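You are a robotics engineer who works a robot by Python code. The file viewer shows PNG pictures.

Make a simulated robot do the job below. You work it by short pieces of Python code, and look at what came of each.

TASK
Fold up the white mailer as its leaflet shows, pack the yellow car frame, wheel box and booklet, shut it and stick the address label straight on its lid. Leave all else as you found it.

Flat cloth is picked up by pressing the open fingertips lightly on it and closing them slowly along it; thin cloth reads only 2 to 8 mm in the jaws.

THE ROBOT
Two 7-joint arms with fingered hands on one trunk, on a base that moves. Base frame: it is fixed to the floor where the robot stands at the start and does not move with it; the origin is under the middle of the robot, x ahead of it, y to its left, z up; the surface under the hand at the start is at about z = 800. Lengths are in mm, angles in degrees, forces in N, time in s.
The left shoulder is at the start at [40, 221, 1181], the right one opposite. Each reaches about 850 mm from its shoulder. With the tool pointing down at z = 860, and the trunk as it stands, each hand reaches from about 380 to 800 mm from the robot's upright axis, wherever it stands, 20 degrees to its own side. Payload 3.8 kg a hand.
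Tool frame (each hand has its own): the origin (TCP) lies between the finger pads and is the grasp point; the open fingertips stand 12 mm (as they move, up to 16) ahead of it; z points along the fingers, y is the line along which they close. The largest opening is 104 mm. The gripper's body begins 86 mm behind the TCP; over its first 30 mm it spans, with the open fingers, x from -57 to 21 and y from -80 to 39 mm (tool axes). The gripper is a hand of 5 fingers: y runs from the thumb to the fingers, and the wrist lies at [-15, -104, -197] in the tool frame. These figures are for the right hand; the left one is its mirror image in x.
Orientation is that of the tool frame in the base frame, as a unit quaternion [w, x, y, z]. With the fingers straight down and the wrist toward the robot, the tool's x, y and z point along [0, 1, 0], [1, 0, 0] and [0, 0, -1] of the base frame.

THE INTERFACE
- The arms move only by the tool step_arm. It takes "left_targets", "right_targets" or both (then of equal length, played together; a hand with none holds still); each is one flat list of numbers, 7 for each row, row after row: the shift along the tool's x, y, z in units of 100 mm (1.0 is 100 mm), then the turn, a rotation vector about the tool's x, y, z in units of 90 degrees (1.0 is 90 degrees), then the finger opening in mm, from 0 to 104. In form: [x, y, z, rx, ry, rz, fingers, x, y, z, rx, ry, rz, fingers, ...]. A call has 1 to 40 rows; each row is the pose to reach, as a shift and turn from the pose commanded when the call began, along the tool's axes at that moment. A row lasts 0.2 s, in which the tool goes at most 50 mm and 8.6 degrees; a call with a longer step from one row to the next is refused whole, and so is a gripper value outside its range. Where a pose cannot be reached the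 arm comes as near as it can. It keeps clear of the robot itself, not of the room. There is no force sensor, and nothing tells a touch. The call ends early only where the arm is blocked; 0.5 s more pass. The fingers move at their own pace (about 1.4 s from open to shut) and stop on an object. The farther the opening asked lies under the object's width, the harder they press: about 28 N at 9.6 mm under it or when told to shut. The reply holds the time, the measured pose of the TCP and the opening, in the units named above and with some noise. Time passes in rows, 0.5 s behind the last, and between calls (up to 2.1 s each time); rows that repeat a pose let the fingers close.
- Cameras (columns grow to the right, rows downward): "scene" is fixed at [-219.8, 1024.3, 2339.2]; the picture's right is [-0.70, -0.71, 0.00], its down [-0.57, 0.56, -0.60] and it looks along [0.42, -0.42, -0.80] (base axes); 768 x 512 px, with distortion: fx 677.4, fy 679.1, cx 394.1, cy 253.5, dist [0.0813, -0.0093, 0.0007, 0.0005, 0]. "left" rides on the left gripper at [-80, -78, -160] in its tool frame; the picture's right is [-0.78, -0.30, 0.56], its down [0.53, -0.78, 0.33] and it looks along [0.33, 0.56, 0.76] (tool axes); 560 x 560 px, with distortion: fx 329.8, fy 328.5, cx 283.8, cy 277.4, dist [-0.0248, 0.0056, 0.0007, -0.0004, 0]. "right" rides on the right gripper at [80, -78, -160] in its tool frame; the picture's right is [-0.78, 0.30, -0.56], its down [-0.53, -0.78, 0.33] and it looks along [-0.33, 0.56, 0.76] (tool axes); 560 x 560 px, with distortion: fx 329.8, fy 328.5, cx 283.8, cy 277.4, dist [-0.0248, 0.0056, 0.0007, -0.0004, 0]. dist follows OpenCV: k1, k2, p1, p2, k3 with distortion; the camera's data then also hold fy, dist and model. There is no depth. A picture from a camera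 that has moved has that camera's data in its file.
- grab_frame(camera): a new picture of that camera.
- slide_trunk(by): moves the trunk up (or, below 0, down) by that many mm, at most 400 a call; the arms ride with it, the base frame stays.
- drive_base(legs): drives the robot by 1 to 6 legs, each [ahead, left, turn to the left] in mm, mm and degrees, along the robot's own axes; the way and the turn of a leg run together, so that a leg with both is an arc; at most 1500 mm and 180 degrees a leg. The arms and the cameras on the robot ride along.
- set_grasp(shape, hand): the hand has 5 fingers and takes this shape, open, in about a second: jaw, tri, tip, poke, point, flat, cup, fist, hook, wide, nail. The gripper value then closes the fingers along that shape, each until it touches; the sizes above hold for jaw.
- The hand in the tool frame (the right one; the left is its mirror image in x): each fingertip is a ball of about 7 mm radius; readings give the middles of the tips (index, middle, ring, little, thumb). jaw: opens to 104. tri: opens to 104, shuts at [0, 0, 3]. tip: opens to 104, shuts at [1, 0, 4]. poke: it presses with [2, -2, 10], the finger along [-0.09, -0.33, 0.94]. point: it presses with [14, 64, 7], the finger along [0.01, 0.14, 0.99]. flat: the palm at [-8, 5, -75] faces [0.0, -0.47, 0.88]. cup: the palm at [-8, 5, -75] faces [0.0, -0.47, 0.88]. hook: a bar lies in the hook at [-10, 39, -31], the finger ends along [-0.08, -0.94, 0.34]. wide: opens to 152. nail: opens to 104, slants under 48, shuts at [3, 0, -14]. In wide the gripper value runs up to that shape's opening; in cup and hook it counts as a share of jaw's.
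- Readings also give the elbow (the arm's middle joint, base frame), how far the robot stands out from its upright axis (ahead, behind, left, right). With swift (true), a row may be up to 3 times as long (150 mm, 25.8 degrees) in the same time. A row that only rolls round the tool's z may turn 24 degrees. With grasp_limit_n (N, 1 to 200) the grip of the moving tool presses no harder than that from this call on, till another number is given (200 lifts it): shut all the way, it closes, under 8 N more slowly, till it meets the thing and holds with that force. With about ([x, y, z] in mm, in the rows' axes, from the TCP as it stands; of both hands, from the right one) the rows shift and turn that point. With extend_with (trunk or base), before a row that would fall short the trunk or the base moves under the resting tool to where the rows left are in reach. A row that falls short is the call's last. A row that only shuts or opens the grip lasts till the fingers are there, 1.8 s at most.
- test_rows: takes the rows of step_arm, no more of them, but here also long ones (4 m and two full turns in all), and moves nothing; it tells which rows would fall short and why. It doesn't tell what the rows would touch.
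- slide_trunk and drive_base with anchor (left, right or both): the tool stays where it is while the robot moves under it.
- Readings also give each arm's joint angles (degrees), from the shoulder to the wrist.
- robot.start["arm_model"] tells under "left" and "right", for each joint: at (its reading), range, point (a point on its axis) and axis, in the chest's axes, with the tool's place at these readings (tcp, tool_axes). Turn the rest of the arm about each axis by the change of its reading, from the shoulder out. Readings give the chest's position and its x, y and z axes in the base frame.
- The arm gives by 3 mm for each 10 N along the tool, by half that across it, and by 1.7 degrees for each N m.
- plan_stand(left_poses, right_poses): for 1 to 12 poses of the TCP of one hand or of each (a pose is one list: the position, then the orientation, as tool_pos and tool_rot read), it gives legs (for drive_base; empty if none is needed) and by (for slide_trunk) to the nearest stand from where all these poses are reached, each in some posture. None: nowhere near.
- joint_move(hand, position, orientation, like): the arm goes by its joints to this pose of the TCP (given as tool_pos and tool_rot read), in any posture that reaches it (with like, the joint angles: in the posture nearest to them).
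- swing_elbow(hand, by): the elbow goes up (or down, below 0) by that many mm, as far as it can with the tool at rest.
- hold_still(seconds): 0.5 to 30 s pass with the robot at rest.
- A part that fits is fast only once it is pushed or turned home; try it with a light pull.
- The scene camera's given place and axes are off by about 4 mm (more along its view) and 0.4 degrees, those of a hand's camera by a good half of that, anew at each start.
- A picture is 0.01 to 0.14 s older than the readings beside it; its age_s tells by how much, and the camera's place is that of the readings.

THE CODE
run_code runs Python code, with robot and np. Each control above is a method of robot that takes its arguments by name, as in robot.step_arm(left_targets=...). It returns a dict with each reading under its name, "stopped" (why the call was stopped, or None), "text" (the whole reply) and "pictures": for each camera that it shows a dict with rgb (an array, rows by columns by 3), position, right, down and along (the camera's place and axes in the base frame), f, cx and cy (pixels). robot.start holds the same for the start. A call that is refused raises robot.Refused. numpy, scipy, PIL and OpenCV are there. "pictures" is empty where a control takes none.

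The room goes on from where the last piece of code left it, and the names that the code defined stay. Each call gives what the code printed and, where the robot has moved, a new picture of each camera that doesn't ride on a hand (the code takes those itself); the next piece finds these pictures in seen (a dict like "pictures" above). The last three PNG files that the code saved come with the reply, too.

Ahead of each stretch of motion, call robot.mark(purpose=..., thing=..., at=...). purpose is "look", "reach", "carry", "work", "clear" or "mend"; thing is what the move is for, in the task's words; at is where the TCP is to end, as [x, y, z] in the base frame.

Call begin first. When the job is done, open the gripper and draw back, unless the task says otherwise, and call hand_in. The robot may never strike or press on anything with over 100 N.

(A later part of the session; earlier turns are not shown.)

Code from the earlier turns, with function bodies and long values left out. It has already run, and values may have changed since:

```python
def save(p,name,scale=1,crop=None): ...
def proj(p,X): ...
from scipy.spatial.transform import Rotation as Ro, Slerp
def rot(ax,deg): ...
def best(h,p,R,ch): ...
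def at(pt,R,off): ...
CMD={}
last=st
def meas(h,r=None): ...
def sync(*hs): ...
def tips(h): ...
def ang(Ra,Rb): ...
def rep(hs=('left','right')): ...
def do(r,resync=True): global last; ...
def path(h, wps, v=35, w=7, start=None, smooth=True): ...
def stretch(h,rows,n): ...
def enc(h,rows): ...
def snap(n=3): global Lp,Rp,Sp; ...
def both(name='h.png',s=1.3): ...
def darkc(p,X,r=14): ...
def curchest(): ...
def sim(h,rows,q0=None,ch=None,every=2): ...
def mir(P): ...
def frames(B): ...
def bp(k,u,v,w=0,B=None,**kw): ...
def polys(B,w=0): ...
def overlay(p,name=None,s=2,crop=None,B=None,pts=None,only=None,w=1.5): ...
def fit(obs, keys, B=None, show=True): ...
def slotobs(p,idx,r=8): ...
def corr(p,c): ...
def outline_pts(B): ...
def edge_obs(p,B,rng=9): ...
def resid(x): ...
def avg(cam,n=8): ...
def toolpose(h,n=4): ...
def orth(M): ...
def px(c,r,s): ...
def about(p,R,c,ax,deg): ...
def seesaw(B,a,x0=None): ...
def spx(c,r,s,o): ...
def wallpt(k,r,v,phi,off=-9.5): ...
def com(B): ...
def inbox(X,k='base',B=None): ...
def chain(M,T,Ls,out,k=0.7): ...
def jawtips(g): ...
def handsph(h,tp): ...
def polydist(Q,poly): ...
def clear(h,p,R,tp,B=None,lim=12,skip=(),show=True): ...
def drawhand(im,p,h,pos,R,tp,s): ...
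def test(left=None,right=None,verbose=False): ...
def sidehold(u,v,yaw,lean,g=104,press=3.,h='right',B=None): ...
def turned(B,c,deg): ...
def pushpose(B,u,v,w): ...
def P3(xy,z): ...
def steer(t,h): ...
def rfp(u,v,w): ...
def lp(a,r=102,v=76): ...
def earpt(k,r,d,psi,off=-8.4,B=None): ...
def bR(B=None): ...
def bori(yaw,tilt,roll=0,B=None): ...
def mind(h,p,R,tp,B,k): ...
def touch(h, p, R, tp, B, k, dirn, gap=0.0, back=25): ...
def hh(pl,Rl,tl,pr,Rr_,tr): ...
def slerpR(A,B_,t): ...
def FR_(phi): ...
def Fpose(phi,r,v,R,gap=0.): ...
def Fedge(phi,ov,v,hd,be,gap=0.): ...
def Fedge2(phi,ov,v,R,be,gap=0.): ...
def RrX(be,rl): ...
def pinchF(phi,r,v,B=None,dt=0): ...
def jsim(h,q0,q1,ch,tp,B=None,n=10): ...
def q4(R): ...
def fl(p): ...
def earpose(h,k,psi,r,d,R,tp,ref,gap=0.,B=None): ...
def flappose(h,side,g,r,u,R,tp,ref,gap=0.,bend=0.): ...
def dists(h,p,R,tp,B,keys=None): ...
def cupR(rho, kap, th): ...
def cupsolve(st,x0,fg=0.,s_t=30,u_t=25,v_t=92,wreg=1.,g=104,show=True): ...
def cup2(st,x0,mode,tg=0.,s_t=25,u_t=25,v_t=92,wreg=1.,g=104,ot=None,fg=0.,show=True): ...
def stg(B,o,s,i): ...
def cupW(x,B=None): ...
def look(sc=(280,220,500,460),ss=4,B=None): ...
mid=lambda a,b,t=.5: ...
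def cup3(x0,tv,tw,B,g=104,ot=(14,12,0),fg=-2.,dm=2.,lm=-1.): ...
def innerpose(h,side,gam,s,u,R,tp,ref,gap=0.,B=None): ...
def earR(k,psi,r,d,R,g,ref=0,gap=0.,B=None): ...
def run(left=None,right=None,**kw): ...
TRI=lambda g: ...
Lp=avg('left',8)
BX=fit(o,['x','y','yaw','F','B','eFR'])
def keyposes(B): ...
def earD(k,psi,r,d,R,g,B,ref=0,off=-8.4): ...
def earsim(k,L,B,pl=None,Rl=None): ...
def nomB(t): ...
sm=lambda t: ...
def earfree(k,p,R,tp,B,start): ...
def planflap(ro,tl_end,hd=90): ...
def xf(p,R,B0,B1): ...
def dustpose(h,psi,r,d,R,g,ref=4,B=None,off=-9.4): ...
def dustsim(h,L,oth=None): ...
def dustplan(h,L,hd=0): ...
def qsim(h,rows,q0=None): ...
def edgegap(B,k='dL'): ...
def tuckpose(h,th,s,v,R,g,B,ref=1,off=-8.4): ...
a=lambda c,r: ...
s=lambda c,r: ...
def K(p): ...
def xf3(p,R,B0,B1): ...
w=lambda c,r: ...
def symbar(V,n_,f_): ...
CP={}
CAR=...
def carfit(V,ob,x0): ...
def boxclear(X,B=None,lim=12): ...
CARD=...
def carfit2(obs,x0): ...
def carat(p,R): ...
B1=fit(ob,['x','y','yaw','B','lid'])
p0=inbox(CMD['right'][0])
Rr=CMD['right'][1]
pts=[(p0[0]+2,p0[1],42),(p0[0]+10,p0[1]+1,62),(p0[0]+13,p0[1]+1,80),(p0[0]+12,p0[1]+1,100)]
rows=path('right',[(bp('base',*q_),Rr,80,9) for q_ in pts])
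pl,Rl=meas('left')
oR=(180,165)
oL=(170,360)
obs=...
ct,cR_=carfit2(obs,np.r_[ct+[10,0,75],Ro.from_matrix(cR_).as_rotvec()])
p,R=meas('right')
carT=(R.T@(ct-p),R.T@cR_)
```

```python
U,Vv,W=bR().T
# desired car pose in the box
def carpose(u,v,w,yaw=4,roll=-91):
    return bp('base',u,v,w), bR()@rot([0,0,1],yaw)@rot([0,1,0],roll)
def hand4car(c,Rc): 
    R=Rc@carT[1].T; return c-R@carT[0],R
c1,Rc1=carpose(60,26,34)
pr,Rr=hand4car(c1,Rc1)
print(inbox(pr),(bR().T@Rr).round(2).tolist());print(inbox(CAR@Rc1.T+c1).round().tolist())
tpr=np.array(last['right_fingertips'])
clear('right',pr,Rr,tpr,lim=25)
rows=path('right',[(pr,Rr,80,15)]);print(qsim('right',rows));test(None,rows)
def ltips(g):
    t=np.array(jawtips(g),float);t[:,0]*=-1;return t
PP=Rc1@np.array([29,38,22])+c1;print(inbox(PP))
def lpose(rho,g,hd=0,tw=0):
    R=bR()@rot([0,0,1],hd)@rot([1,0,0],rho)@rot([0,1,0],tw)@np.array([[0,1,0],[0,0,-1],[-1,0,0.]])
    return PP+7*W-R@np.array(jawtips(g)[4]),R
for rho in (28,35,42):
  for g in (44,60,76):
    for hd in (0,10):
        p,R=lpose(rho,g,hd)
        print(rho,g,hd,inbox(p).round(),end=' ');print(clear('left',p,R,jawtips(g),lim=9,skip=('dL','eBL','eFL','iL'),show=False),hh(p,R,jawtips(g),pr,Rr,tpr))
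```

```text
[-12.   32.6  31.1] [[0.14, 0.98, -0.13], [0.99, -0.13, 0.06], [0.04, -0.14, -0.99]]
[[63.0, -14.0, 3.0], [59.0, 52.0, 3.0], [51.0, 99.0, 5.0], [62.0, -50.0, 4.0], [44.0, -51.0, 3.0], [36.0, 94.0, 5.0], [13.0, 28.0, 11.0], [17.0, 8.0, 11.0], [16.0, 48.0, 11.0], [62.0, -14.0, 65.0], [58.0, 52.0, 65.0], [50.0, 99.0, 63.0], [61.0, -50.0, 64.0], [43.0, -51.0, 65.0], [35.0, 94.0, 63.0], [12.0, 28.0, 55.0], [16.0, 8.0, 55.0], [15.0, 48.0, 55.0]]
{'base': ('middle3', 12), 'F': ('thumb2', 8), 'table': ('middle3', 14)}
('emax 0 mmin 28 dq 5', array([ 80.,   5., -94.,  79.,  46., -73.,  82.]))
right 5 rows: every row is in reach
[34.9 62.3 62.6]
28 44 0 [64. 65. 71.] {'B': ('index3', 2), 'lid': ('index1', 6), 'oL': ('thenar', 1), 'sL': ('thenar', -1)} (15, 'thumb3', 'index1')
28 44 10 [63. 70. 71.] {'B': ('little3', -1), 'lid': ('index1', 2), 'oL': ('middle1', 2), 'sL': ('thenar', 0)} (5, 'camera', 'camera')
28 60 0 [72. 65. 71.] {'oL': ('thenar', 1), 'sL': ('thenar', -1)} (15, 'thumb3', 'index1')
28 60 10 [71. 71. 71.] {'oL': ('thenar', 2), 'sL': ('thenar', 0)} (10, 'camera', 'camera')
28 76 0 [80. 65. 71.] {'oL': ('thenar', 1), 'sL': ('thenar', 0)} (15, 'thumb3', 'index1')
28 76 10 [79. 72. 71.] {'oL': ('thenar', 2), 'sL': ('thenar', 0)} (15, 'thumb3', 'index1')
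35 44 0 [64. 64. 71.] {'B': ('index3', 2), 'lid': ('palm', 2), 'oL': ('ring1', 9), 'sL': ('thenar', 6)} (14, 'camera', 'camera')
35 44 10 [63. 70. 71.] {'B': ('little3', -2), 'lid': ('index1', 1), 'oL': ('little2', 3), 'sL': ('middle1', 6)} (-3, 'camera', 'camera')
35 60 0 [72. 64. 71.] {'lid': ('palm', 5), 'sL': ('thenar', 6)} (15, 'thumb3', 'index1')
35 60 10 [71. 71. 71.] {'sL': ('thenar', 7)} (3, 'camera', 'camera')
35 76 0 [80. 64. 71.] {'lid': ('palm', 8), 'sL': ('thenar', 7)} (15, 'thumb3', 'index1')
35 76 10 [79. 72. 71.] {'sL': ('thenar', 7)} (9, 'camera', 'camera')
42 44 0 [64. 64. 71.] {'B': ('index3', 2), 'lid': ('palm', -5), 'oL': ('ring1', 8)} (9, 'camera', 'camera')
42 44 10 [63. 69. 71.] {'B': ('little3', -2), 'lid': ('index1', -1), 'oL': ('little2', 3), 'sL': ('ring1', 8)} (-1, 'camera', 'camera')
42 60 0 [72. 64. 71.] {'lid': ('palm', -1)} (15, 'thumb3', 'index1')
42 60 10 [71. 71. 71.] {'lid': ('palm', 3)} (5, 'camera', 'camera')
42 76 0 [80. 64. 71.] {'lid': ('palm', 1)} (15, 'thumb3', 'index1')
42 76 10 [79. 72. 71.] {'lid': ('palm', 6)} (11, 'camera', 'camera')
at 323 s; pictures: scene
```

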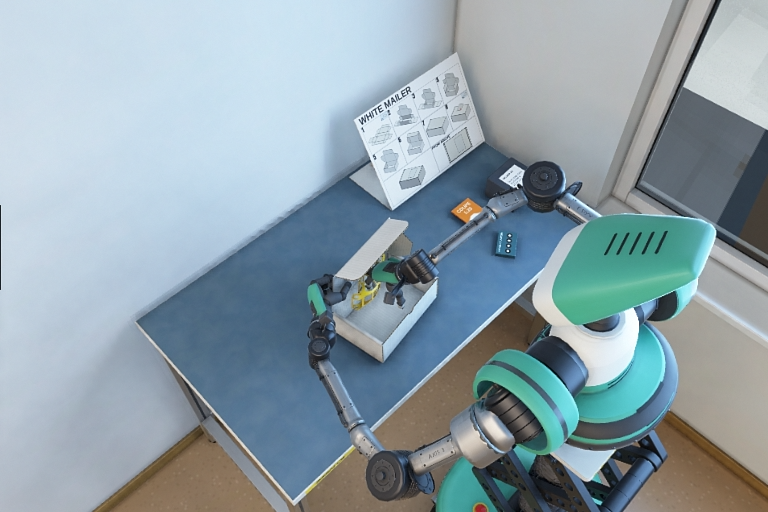

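```python
c1,Rc1=carpose(60,29,34)
pr,Rr=hand4car(c1,Rc1)
PP=Rc1@np.array([29,38,22])+c1
g=52
pL,RL=lpose(35,g,0)
pl0,Rl0=CMD['left']
print(inbox(pL))
b0=inbox(pl0)
p1=bp('base',67,66,172);
L=[]
for i in range(1,6):
    s_=i/5;L.append((pl0+(p1-pl0)*s_,slerpR(Rl0,RL,.1*s_),14+(g-14)*s_))
L+=path('left',[(pL+W*45+Vv*5,slerpR(Rl0,RL,.9),g,20),(pL+W*12,RL,g,12)],start=L[-1][:2])
Rw=path('right',[(pr+W*20-Vv*3,Rr,80,12),(pr,Rr,80,6)])
n=max(len(L),len(Rw));Rw+= [Rw[-1]]*(n-len(Rw));L+=[L[-1]]*(n-len(L))
for a_,b_ in zip(L,Rw):
    X=(CARD@carT[1].T+carT[0])@b_[1].T+b_[0]
    S,N=handsph('left',jawtips(a_[2]));Y=S[:,:3]@a_[1].T+a_[0]
    dc=(np.linalg.norm(Y[:,None]-X[None],axis=2)-S[:,3:4]).min()
    print(inbox(a_[0]).round(),clear('left',a_[0],a_[1],jawtips(a_[2]),lim=9,skip=('dL','eBL','eFL','iL'),show=False),hh(a_[0],a_[1],jawtips(a_[2]),b_[0],b_[1],tpr),round(dc),boxclear(X,lim=8),clear('right',b_[0],b_[1],tpr,lim=9,show=False))
test(L,Rw);print(qsim('left',L),qsim('right',Rw))
```

```text
[68.2 67.5 71.1]
[ 84.  61. 174.] {'lid': ('thumb3', 0)} (37, 'thumb3', 'index1') 39 {'B': 4, 'lid': 6} {}
[ 80.  62. 173.] {'lid': ('thumb3', 8)} (33, 'thumb3', 'index1') 48 {'B': 7} {}
[ 76.  63. 173.] {} (30, 'thumb3', 'palm') 58 {} {}
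[ 71.  65. 172.] {} (29, 'thumb3', 'palm') 64 {} {}
[ 67.  66. 172.] {} (29, 'thumb3', 'palm') 70 {} {'F': ('thumb2', 8)}
[ 67.  68. 155.] {} (24, 'thumb3', 'palm') 63 {} {'F': ('thumb2', 8)}
[ 68.  70. 137.] {} (20, 'thumb3', 'palm') 58 {'base': 7} {'F': ('thumb2', 8)}
[ 68.  72. 120.] {} (17, 'thumb3', 'palm') 49 {'base': 1} {'F': ('thumb2', 8)}
[ 68.  71. 107.] {} (16, 'thumb3', 'index1') 38 {'base': 1} {'F': ('thumb2', 8)}
[68. 69. 95.] {} (14, 'thumb3', 'index1') 27 {'base': 1} {'F': ('thumb2', 8)}
[68. 67. 83.] {'lid': ('palm', 6)} (13, 'thumb3', 'index1') 16 {'base': 1} {'F': ('thumb2', 8)}
left 11 rows: every row is in reach
right 11 rows: every row is in reach
('emax 0 mmin 38 dq 11', array([ 31.,  52., -37.,  95.,  79., -28.,  40.])) ('emax 0 mmin 27 dq 5', array([ 77.,   4., -91.,  78.,  43., -75.,  80.]))
at 323 s; pictures: scene
```

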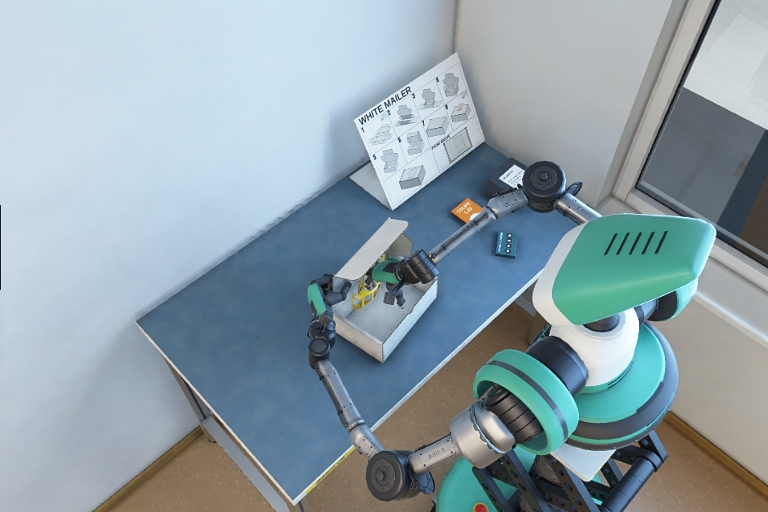

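```python
robot.mark(purpose='mend',thing='yellow car frame',at=L[-1][0].tolist())
L2=[L[0]]+L; L2[0]=(pl0,Rl0,10)
Rw2=Rw+[Rw[-1]]
run(L2,Rw2)
print(last['left_fingertips'],last['right_fingertips'])
look((280,200,500,440))
```

```text
t 325.9 stopped None base [-52.0, 281.7, 0.7] chest [-49.5, 283.5, 1185.3]
  left [526.4 454.6 884.4] dev [-1.   2.8 -0. ] 0.2deg open 51.5 q [ 56.  62. -72.  95.  92. -13.  44.] elb [ 120.  750. 1079.]
  right [453.2 406.5 833.4] dev [-0.2 -0.8  1. ] 0.2deg open 80.6 q [  93.    1. -110.   78.   60.  -64.   90.] elb [ 283.   85. 1156.]
[[-6.0, 32.7, 4.6], [11.5, 33.2, 3.4], [27.3, 33.7, -0.7], [43.6, 36.4, -13.3], [0.1, -34.5, 3.4]] [[5.8, 47.8, 3.7], [-10.3, 47.5, 3.1], [-27.5, 48.0, -0.3], [-42.9, 48.6, -14.8], [0.2, -47.9, 3.2]]
at 326 s; pictures: scene, s.png, l.png, r.png
```

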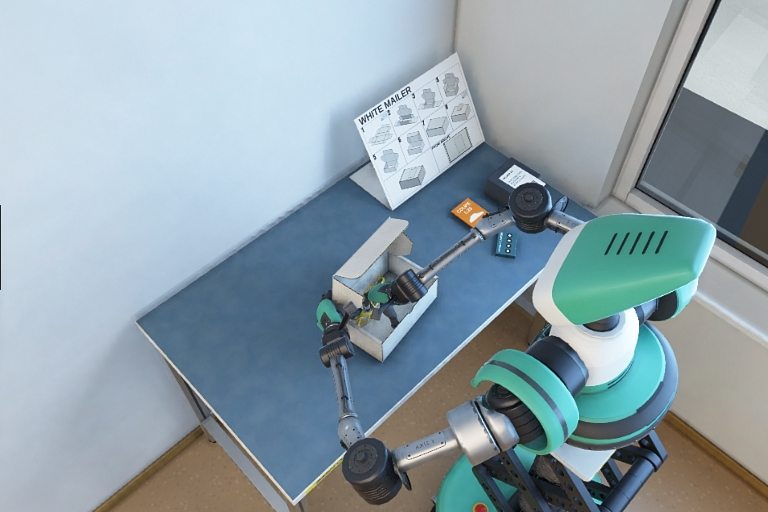

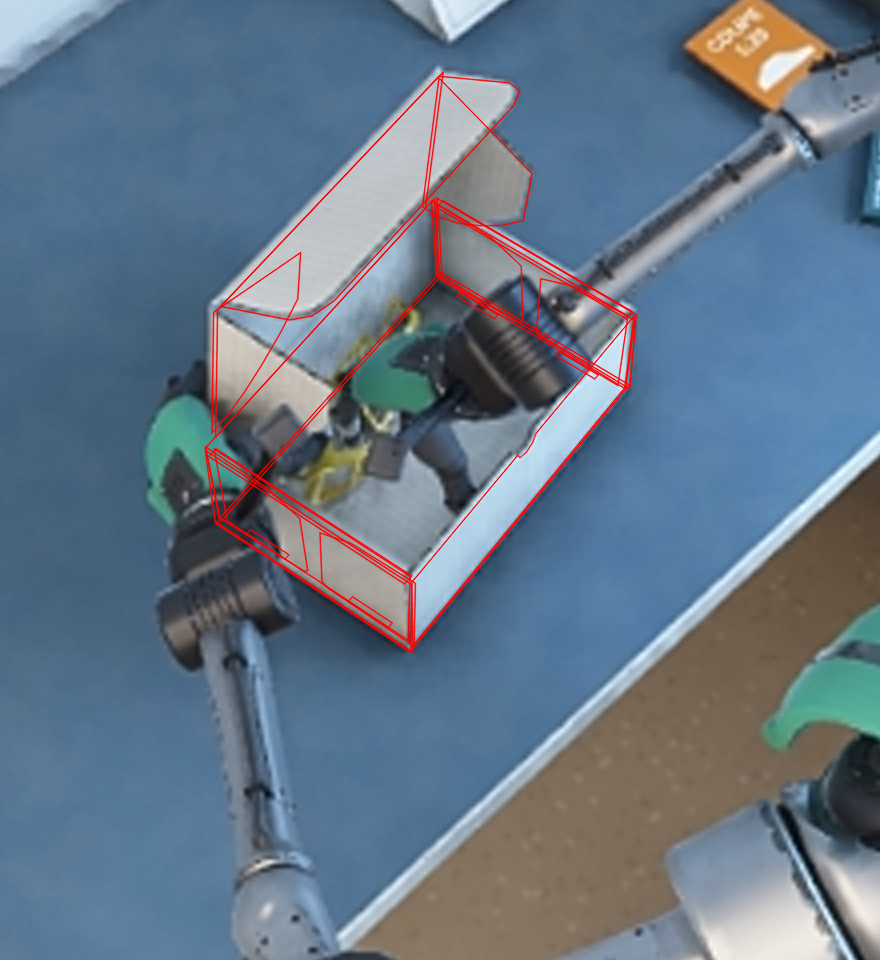

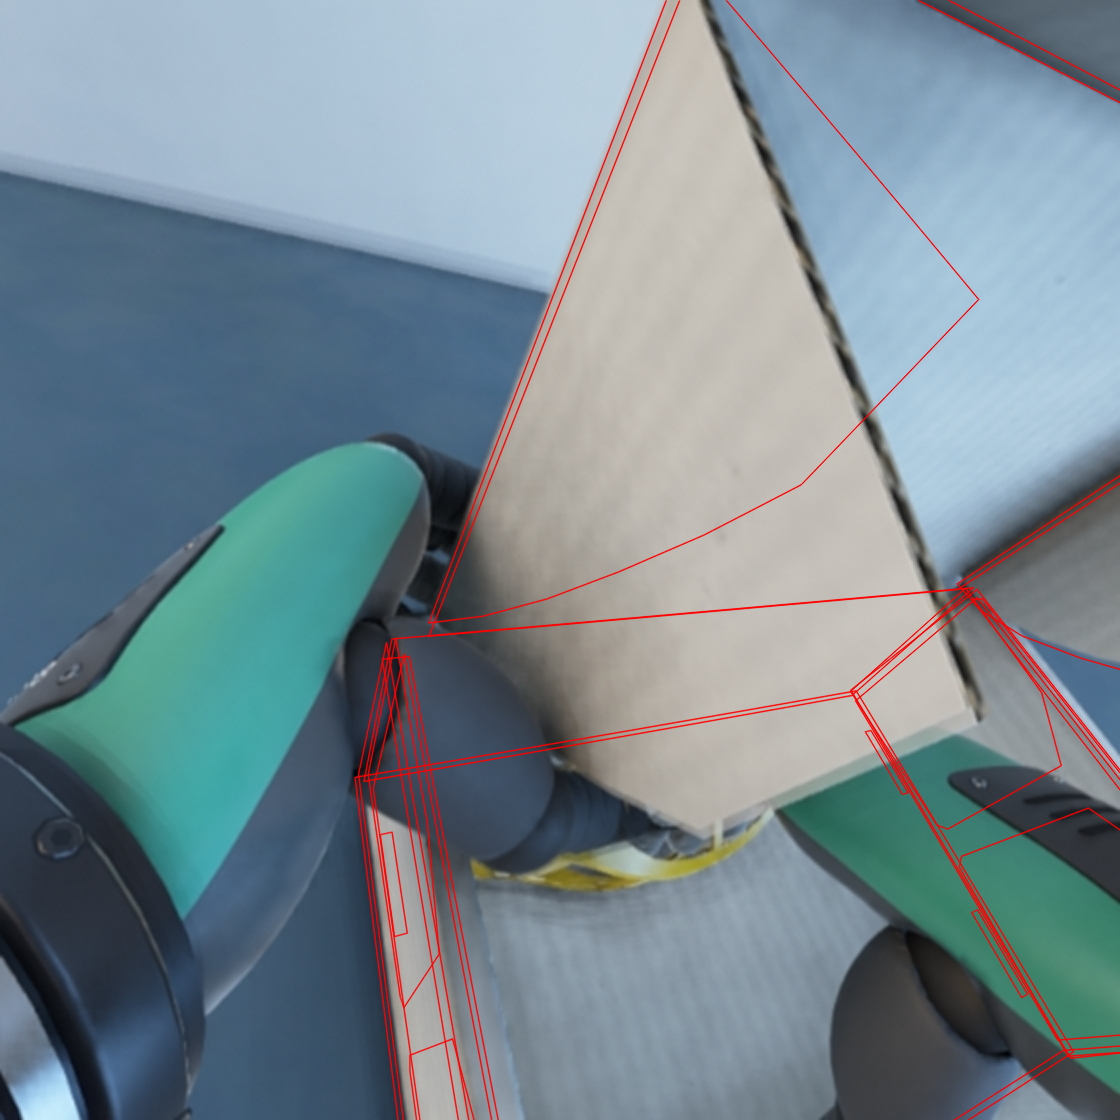

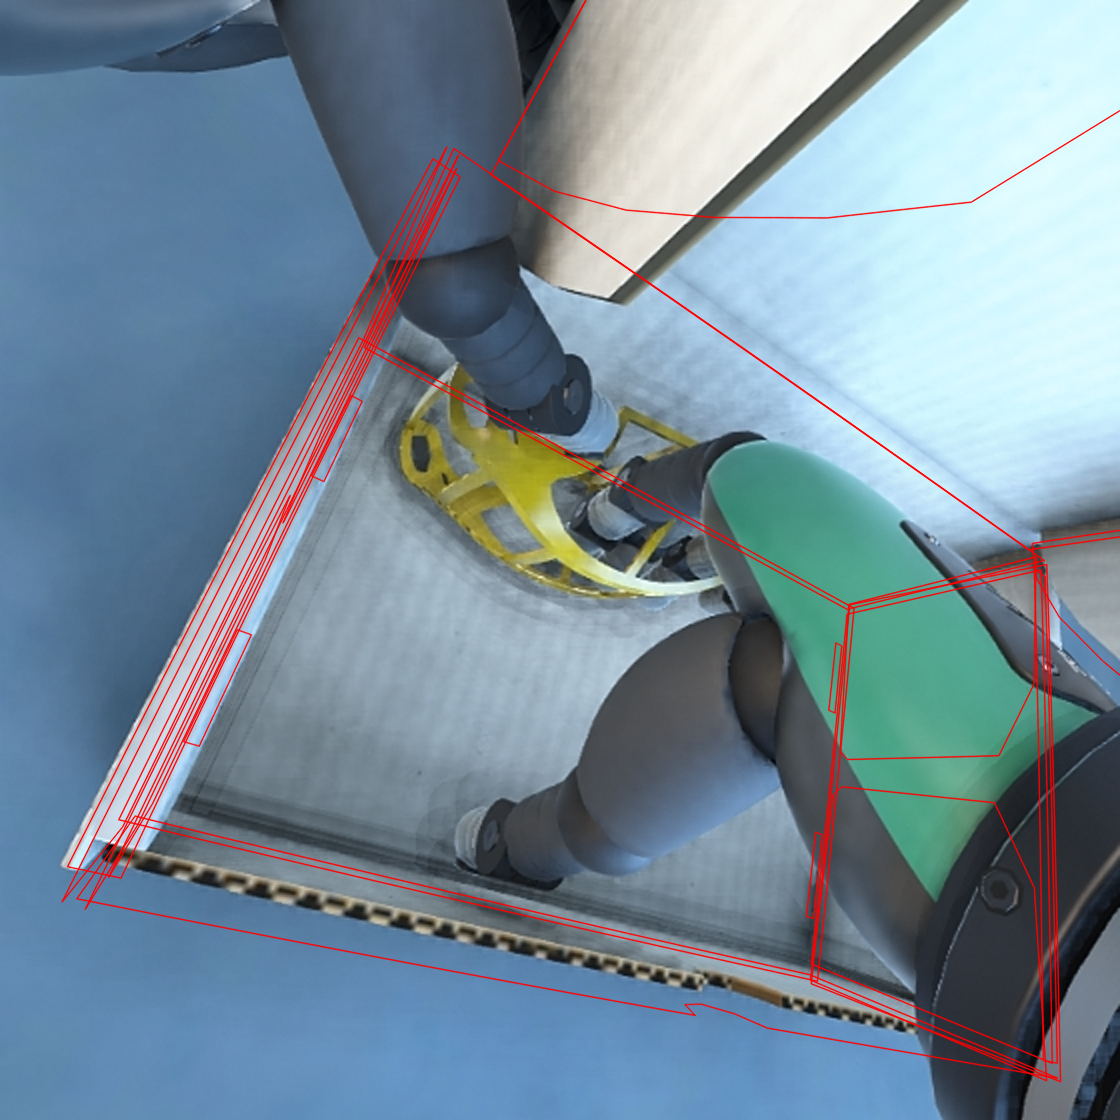

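```python
oR=(180,165)
save(Rp,'r.png',6,(180,165,380,325))
tl=tips('left');print(inbox(tl[4]),(proj(Rp,tl[4])[0]-np.array(oR)+.5)*6)
p,R=meas('right');c_,Rc_=R@carT[0]+p,R@carT[1]
for k in ('rrF','rrN','bootF','bootN','sillRF'): print(k,(proj(Rp,Rc_@CP[k]+c_)[0]-np.array(oR)+.5)*6)
print('thumb in car',(tl[4]-c_)@Rc_)
# flap angle
ob=[(Lp,'dL',(290,190),px(980,718,2)),(Lp,'dL',(236,190),px(705,836,2)),(Rp,'dL',(236,190),px(622,302,2))]
B3=fit(ob,['dL','lid','z'])
```

```text
[33.2 67.7 80.9] [656.4 313.9]
rrF [566.9 648.1]
rrN [407.3 723.2]
bootF [370.2 393.3]
bootN [213.4 539.5]
sillRF [767.3 248.6]
thumb in car [46.4 41.5 23. ]
{'dL': 102.3, 'lid': 6.4, 'z': 798.8} res [ 5.3 -9.5 -2.3  6.7 -8.3  9.1]
at 326 s; pictures: r.png
```

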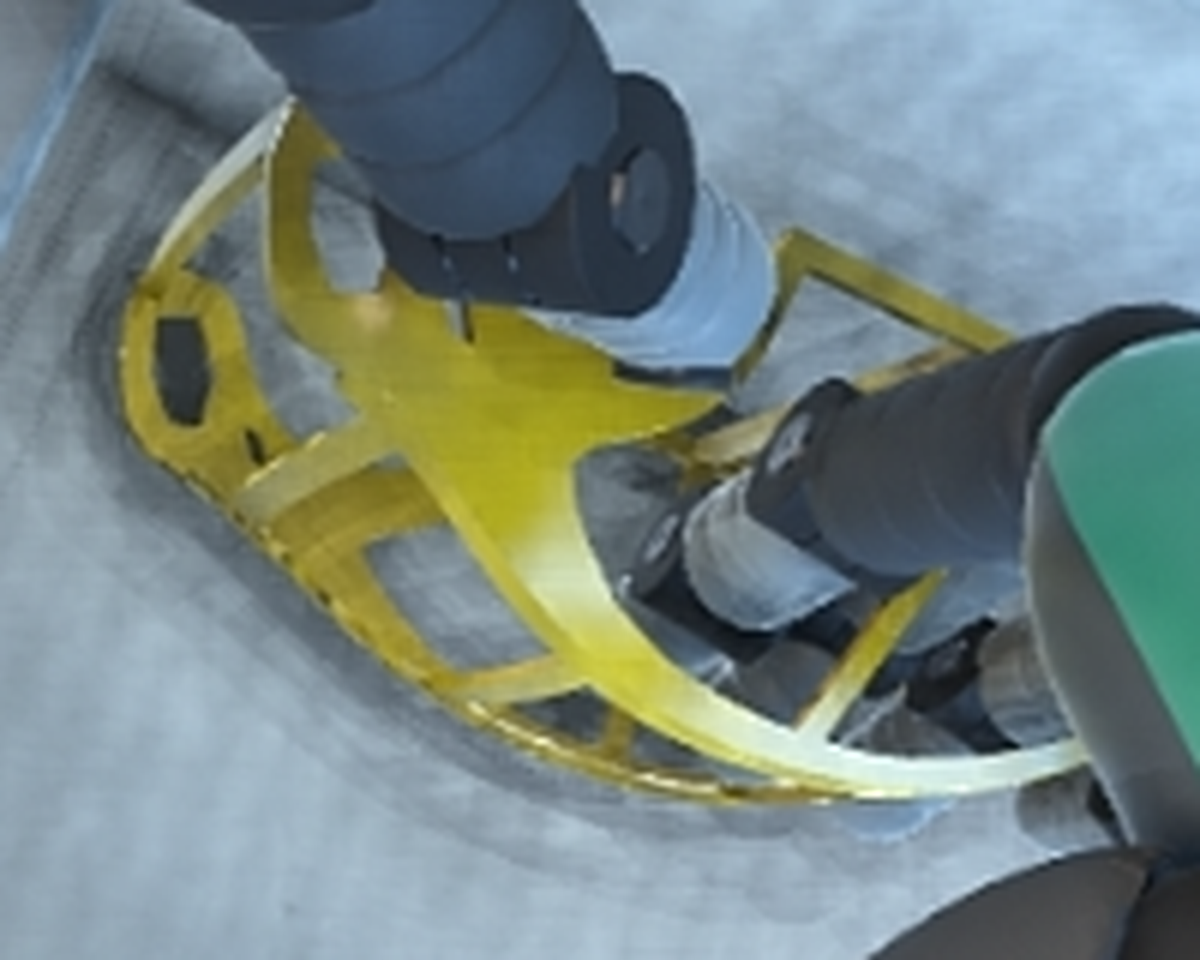

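```python
pl,Rl=CMD['left'];pr,Rr=CMD['right']
pl2=pl-W*17-Vv*3-U*1.5
L=path('left',[(pl2,Rl,52,4)])
Rw=[(pr,Rr,80)]*len(L)
xc=Rc_[:,0]
Rw+=path('right',[(pr+W*26+U*1,Rr,80,5)])
robot.mark(purpose='mend',thing='yellow car frame',at=Rw[-1][0].tolist())
run(L,Rw,pad=True)
print(last['left_fingertips'],last['right_fingertips'])
snap();save(Rp,'r.png',2); save(Lp,'l.png',2); save(Sp,'s.png',4,(280,200,500,440))
```

```text
t 328.7 stopped None base [-52.0, 281.6, 0.7] chest [-50.2, 283.1, 1185.5]
  left [525.5 448.8 871.4] dev [-0.9  0.2  4. ] 0.1deg open 53.1 q [ 55.  60. -72.  94.  93. -12.  41.] elb [ 121.  744. 1076.]
  right [454.2 407.6 857.1] dev [-0.2  0.1 -1.3] 0.4deg open 81.4 q [  94.    2. -108.   79.   62.  -66.   88.] elb [ 284.   87. 1167.]
[[-5.8, 34.3, 4.7], [11.5, 33.2, 3.4], [27.3, 33.7, -0.7], [43.6, 36.4, -13.3], [-0.9, -33.9, 3.3]] [[5.8, 47.8, 3.7], [-11.2, 48.0, 4.3], [-27.5, 48.0, -0.3], [-43.5, 46.7, -14.4], [0.2, -47.9, 3.2]]
at 329 s; pictures: scene, r.png, l.png, s.png
```

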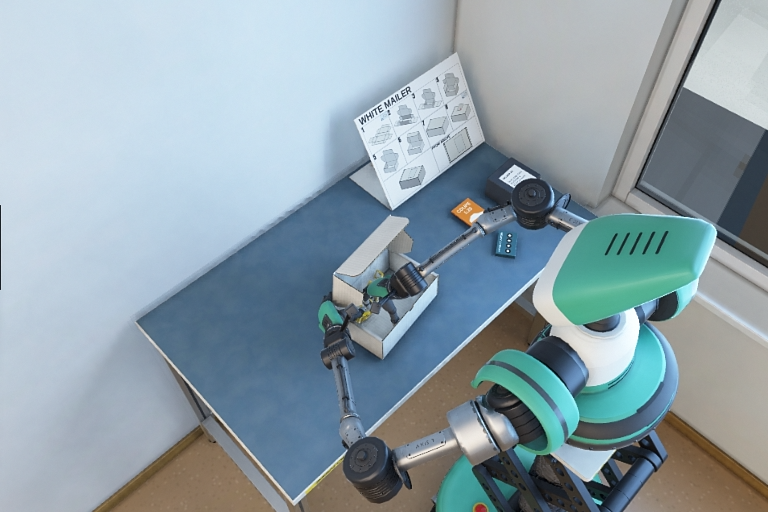

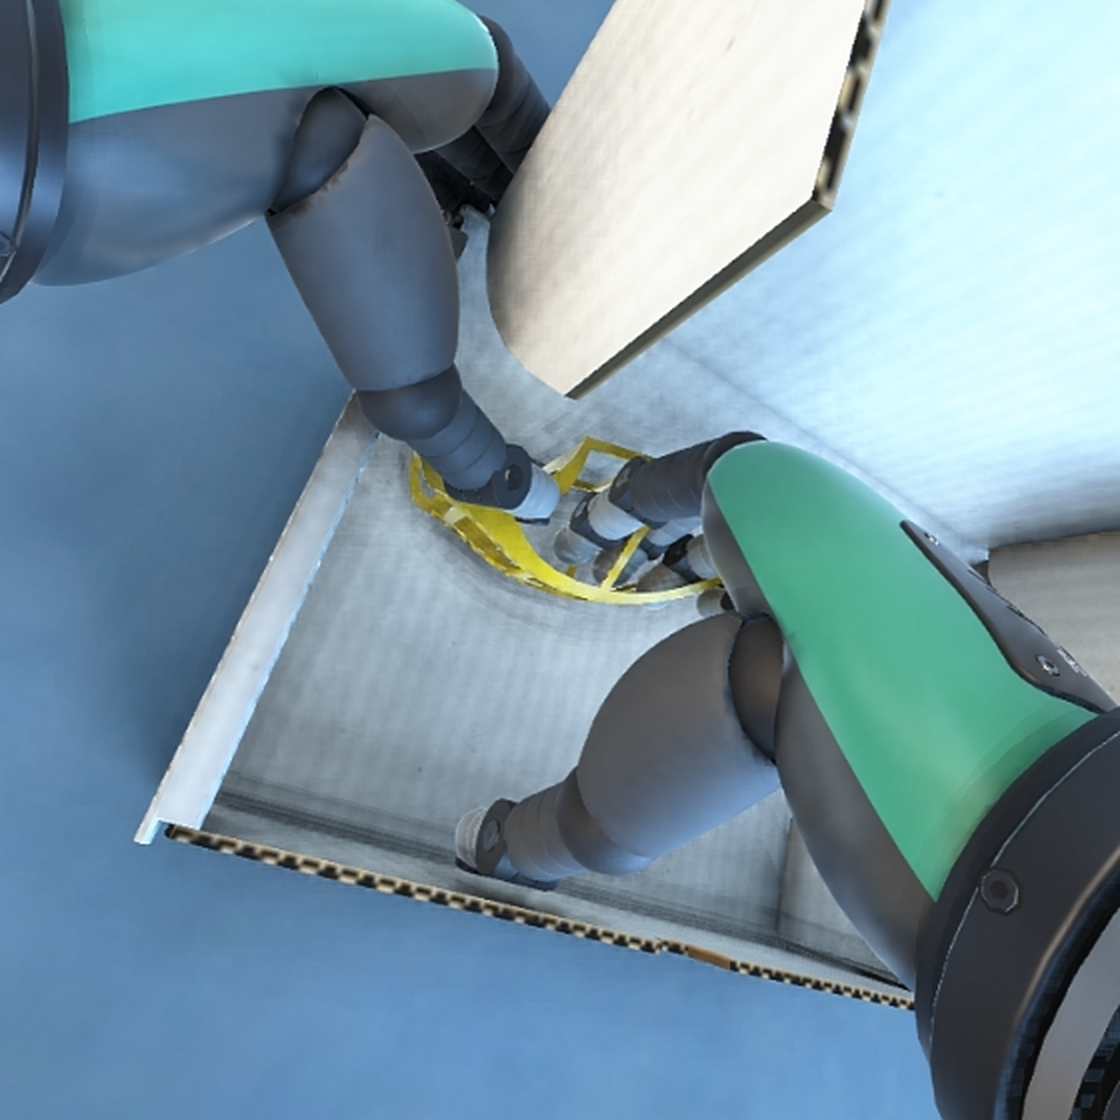

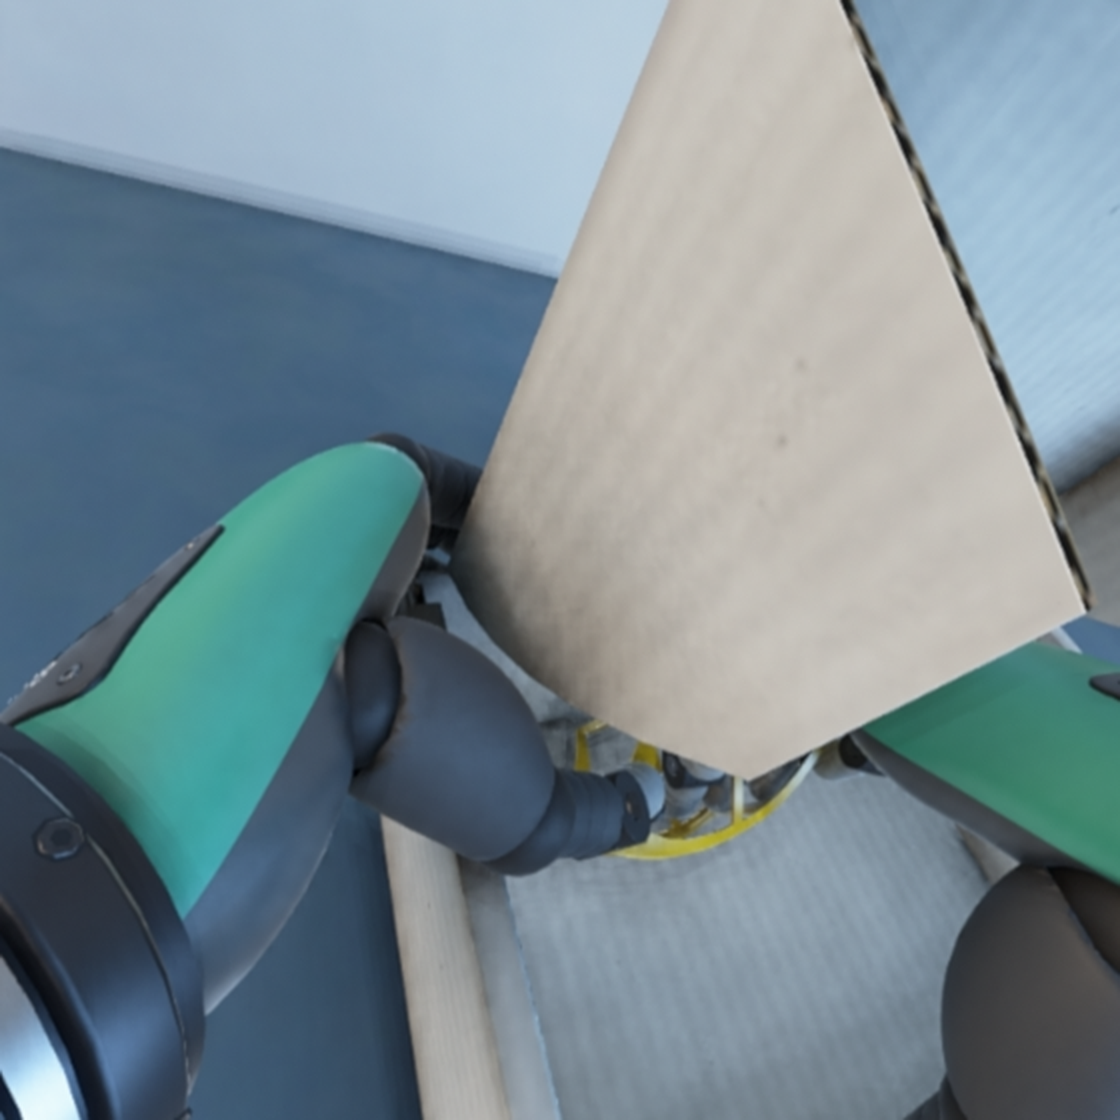

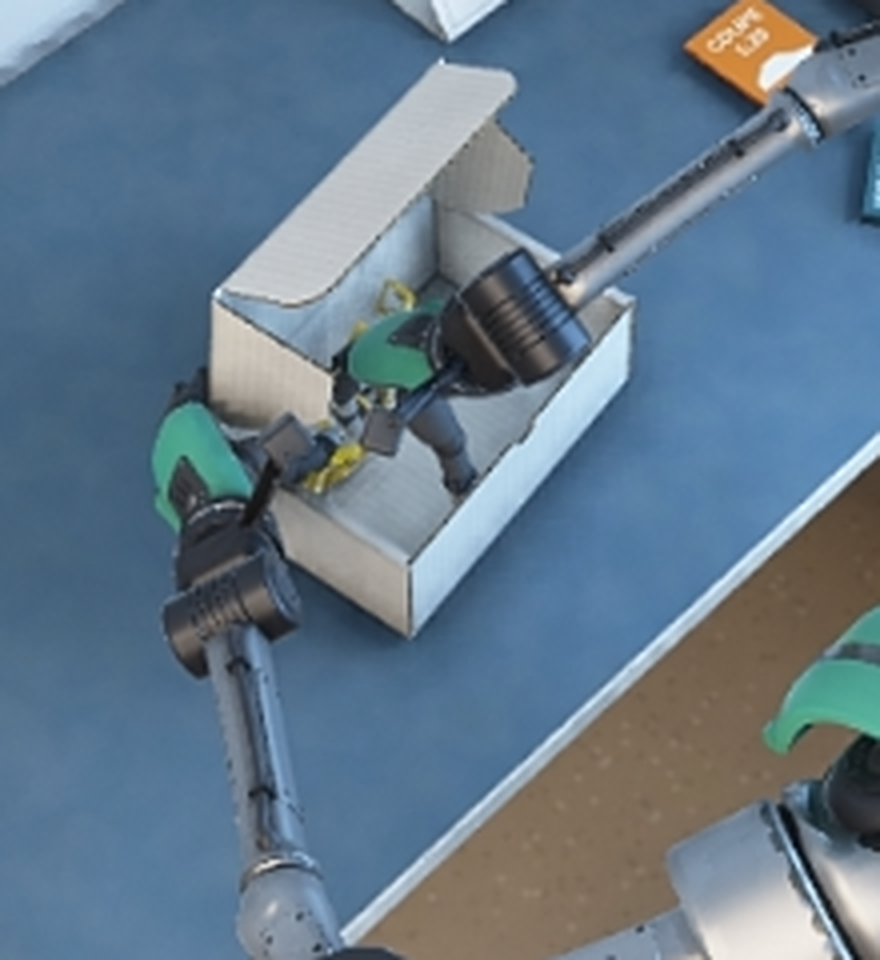

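```python
snap(5)
save(Rp,'r.png',6,(180,185,380,335)); save(Lp,'l.png',6,(260,330,460,460)); save(Sp,'s.png',7,(320,210,450,365))
```

```text
at 329 s; pictures: r.png, l.png, s.png
```

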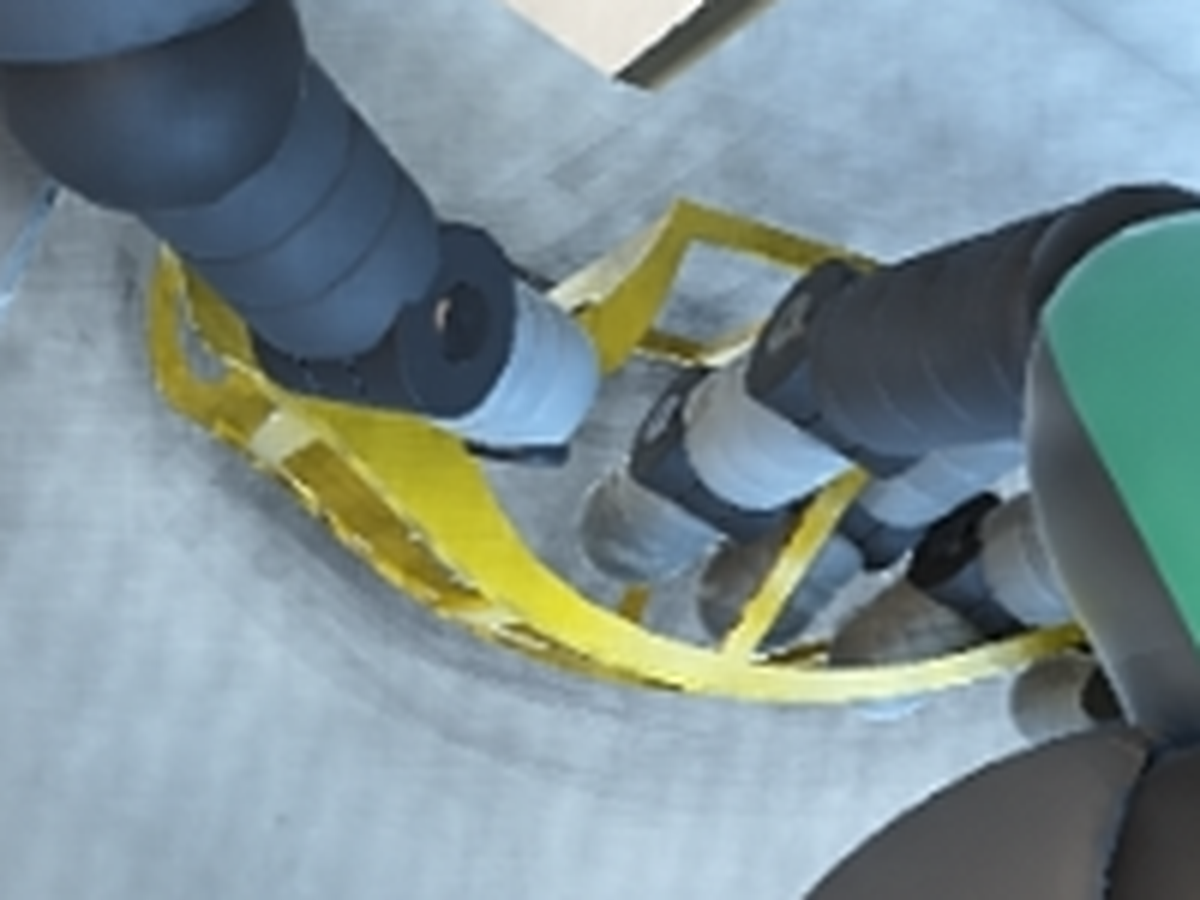

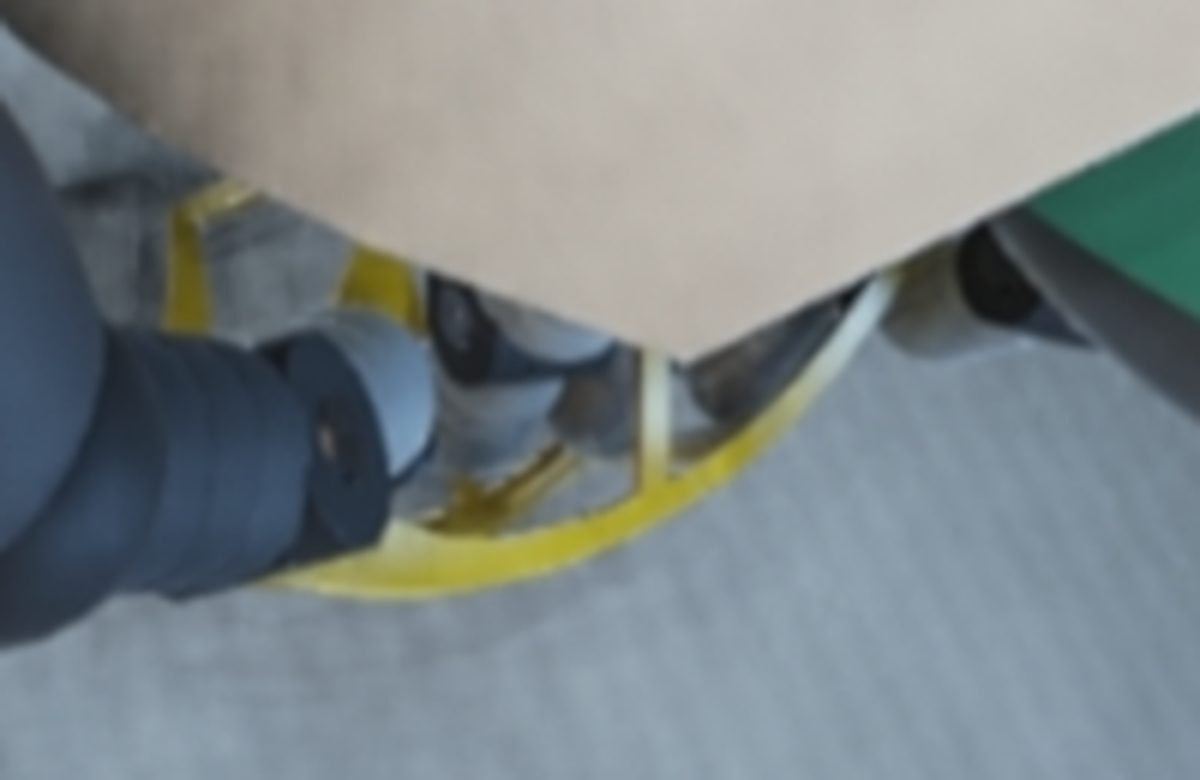

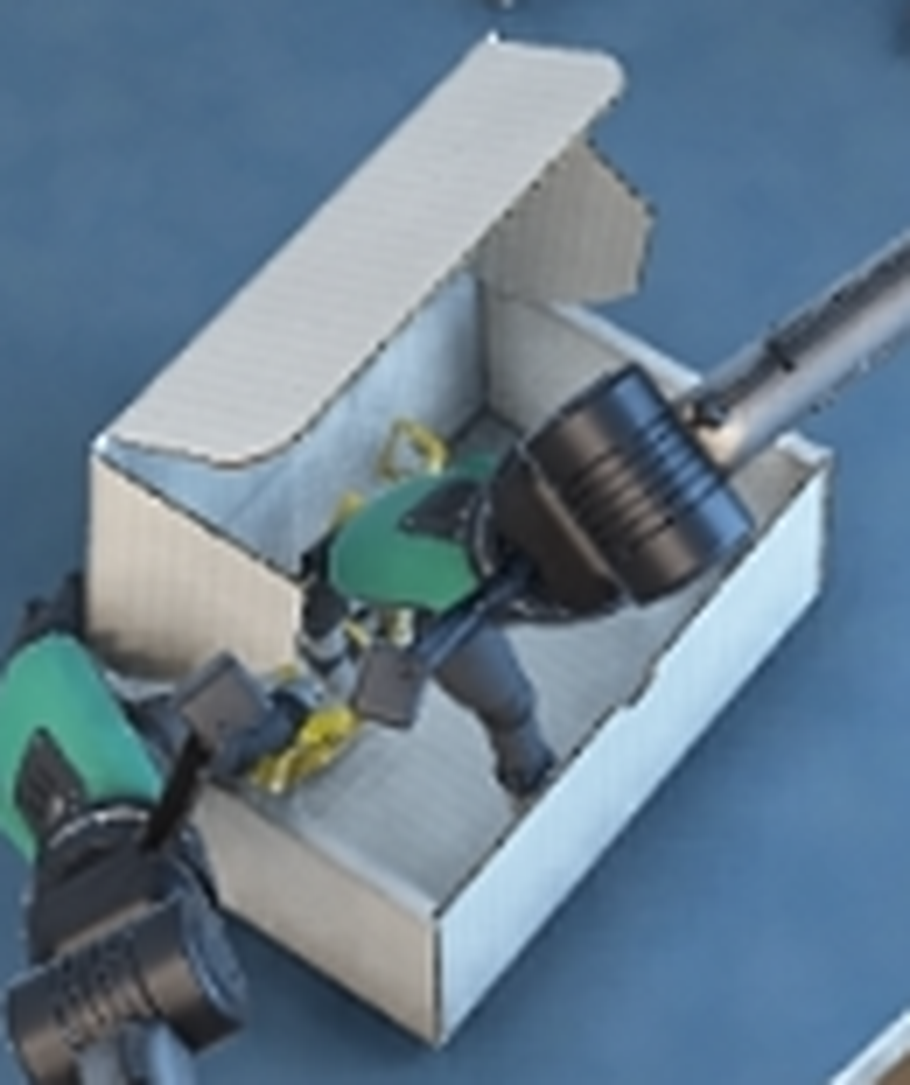

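```python
oR=(180,185);oL=(260,330);oS=(320,210)
CP['BtopF']=np.array([20.8,6.5,42.4])
obs=[(Rp,'rrF',spx(500,610,6,oR)),(Rp,'bootF',spx(295,425,6,oR)),(Rp,'bootN',spx(255,455,6,oR)),(Rp,'sillRF',spx(682,207,6,oR)),(Rp,'BtopF',spx(732,665,6,oR)),
(Lp,'sillR',spx(178,212,6,oL)),(Lp,'BtopF',spx(655,495,6,oL))]
p,R=meas('right')
ct,cR_=carfit2(obs,np.r_[R@carT[0]+p,Ro.from_matrix(R@carT[1]).as_rotvec()])
ob=[(Sp,'oL',(-81,124),spx(438,1047,7,oS)),(Sp,'oL',(-81,212),spx(436,918,7,oS)),(Sp,'lid',(322,112),spx(100,441,7,oS)),(Sp,'lid',(322,-112),spx(492,38,7,oS)),(Sp,'oR',(-81,-212),spx(830,452,7,oS)),(Sp,'oR',(-81,-124),spx(820,592,7,oS)),
(Rp,'oL',(-81,212),px(140,842,2)),(Rp,'B',(168,122),px(465,208,2)),(Sp,'base',(78,-116,1.4),spx(488,412,7,oS)),(Rp,'B',(168,-116),px(985,552,2)),(Rp,'F',(-168,10),px(658,946,2))]
B2=fit(ob,['x','y','z','yaw','pitch','roll','B','lid'])
print('car axes in box',(bR().T@cR_).round(2).tolist(),inbox(ct),inbox(p))
print(inbox(CAR@cR_.T+ct,B=B2).round().tolist())
print('tips in car',(tips('right')-ct)@cR_, 'left thumb',(tips('left')[4]-ct)@cR_)
pl,Rl=meas('left');clear('left',pl,Rl,np.array(last['left_fingertips'])*[-1,1,1],B2,lim=10,skip=('dL',));clear('right',p,R,last['right_fingertips'],B2,lim=10,skip=('dL',))
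overlay(Sp,'s.png',7,(320,210,450,365),B2);overlay(Rp,'r.png',2,None,B2,pts=CAR@cR_.T+ct)
```

```text
res [ 1.6 -0.3 -0.4 -1.3  1.1 -1.  -1.6  1.2  0.7  0.1 -1.   0.9  0.5  0.8]
{'x': 480.2, 'y': 368.7, 'z': 800.6, 'yaw': 9.3, 'pitch': -0.4, 'roll': 0.5, 'B': 86.7, 'lid': 9.7} res [-0.6  0.4 -0.5  1.6 -0.2  0.5  0.3 -0.7 -0.1  1.  -0.6 -0.5  3.1 -2.3 -3.1 -2.  -1.9 -1.4 -1.1  0.6 -0.3  5.1]
car axes in box [[-0.3, -0.14, -0.94], [0.15, 0.97, -0.19], [0.94, -0.2, -0.27]] [64.1 26.5 55.7] [-11.2  35.7  55.8]
[[71.0, -10.0, 35.0], [62.0, 54.0, 21.0], [51.0, 99.0, 12.0], [72.0, -45.0, 42.0], [55.0, -49.0, 37.0], [36.0, 93.0, 9.0], [17.0, 26.0, 22.0], [22.0, 7.0, 26.0], [18.0, 46.0, 19.0], [53.0, 0.0, 93.0], [43.0, 64.0, 80.0], [34.0, 108.0, 67.0], [55.0, -36.0, 99.0], [37.0, -39.0, 95.0], [19.0, 102.0, 63.0], [5.0, 33.0, 63.0], [9.0, 14.0, 68.0], [6.0, 53.0, 60.0]]
tips in car [[  0.1  14.6  27.5]
 [ -3.   -1.2  33.2]
 [ -1.4 -17.6  36.9]
 [  9.3 -36.1  38. ]
 [ 42.4  32.  111.7]] left thumb [27.3 35.9 20. ]
{'B': ('middle3', 0), 'lid': ('index1', 2), 'eBL': ('middle1', 5), 'oL': ('thenar', 5), 'sL': ('thenar', 4), 'iL': ('thenar', 4)}
{'F': ('thumb2', 2)}
at 329 s; pictures: s.png, r.png
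```

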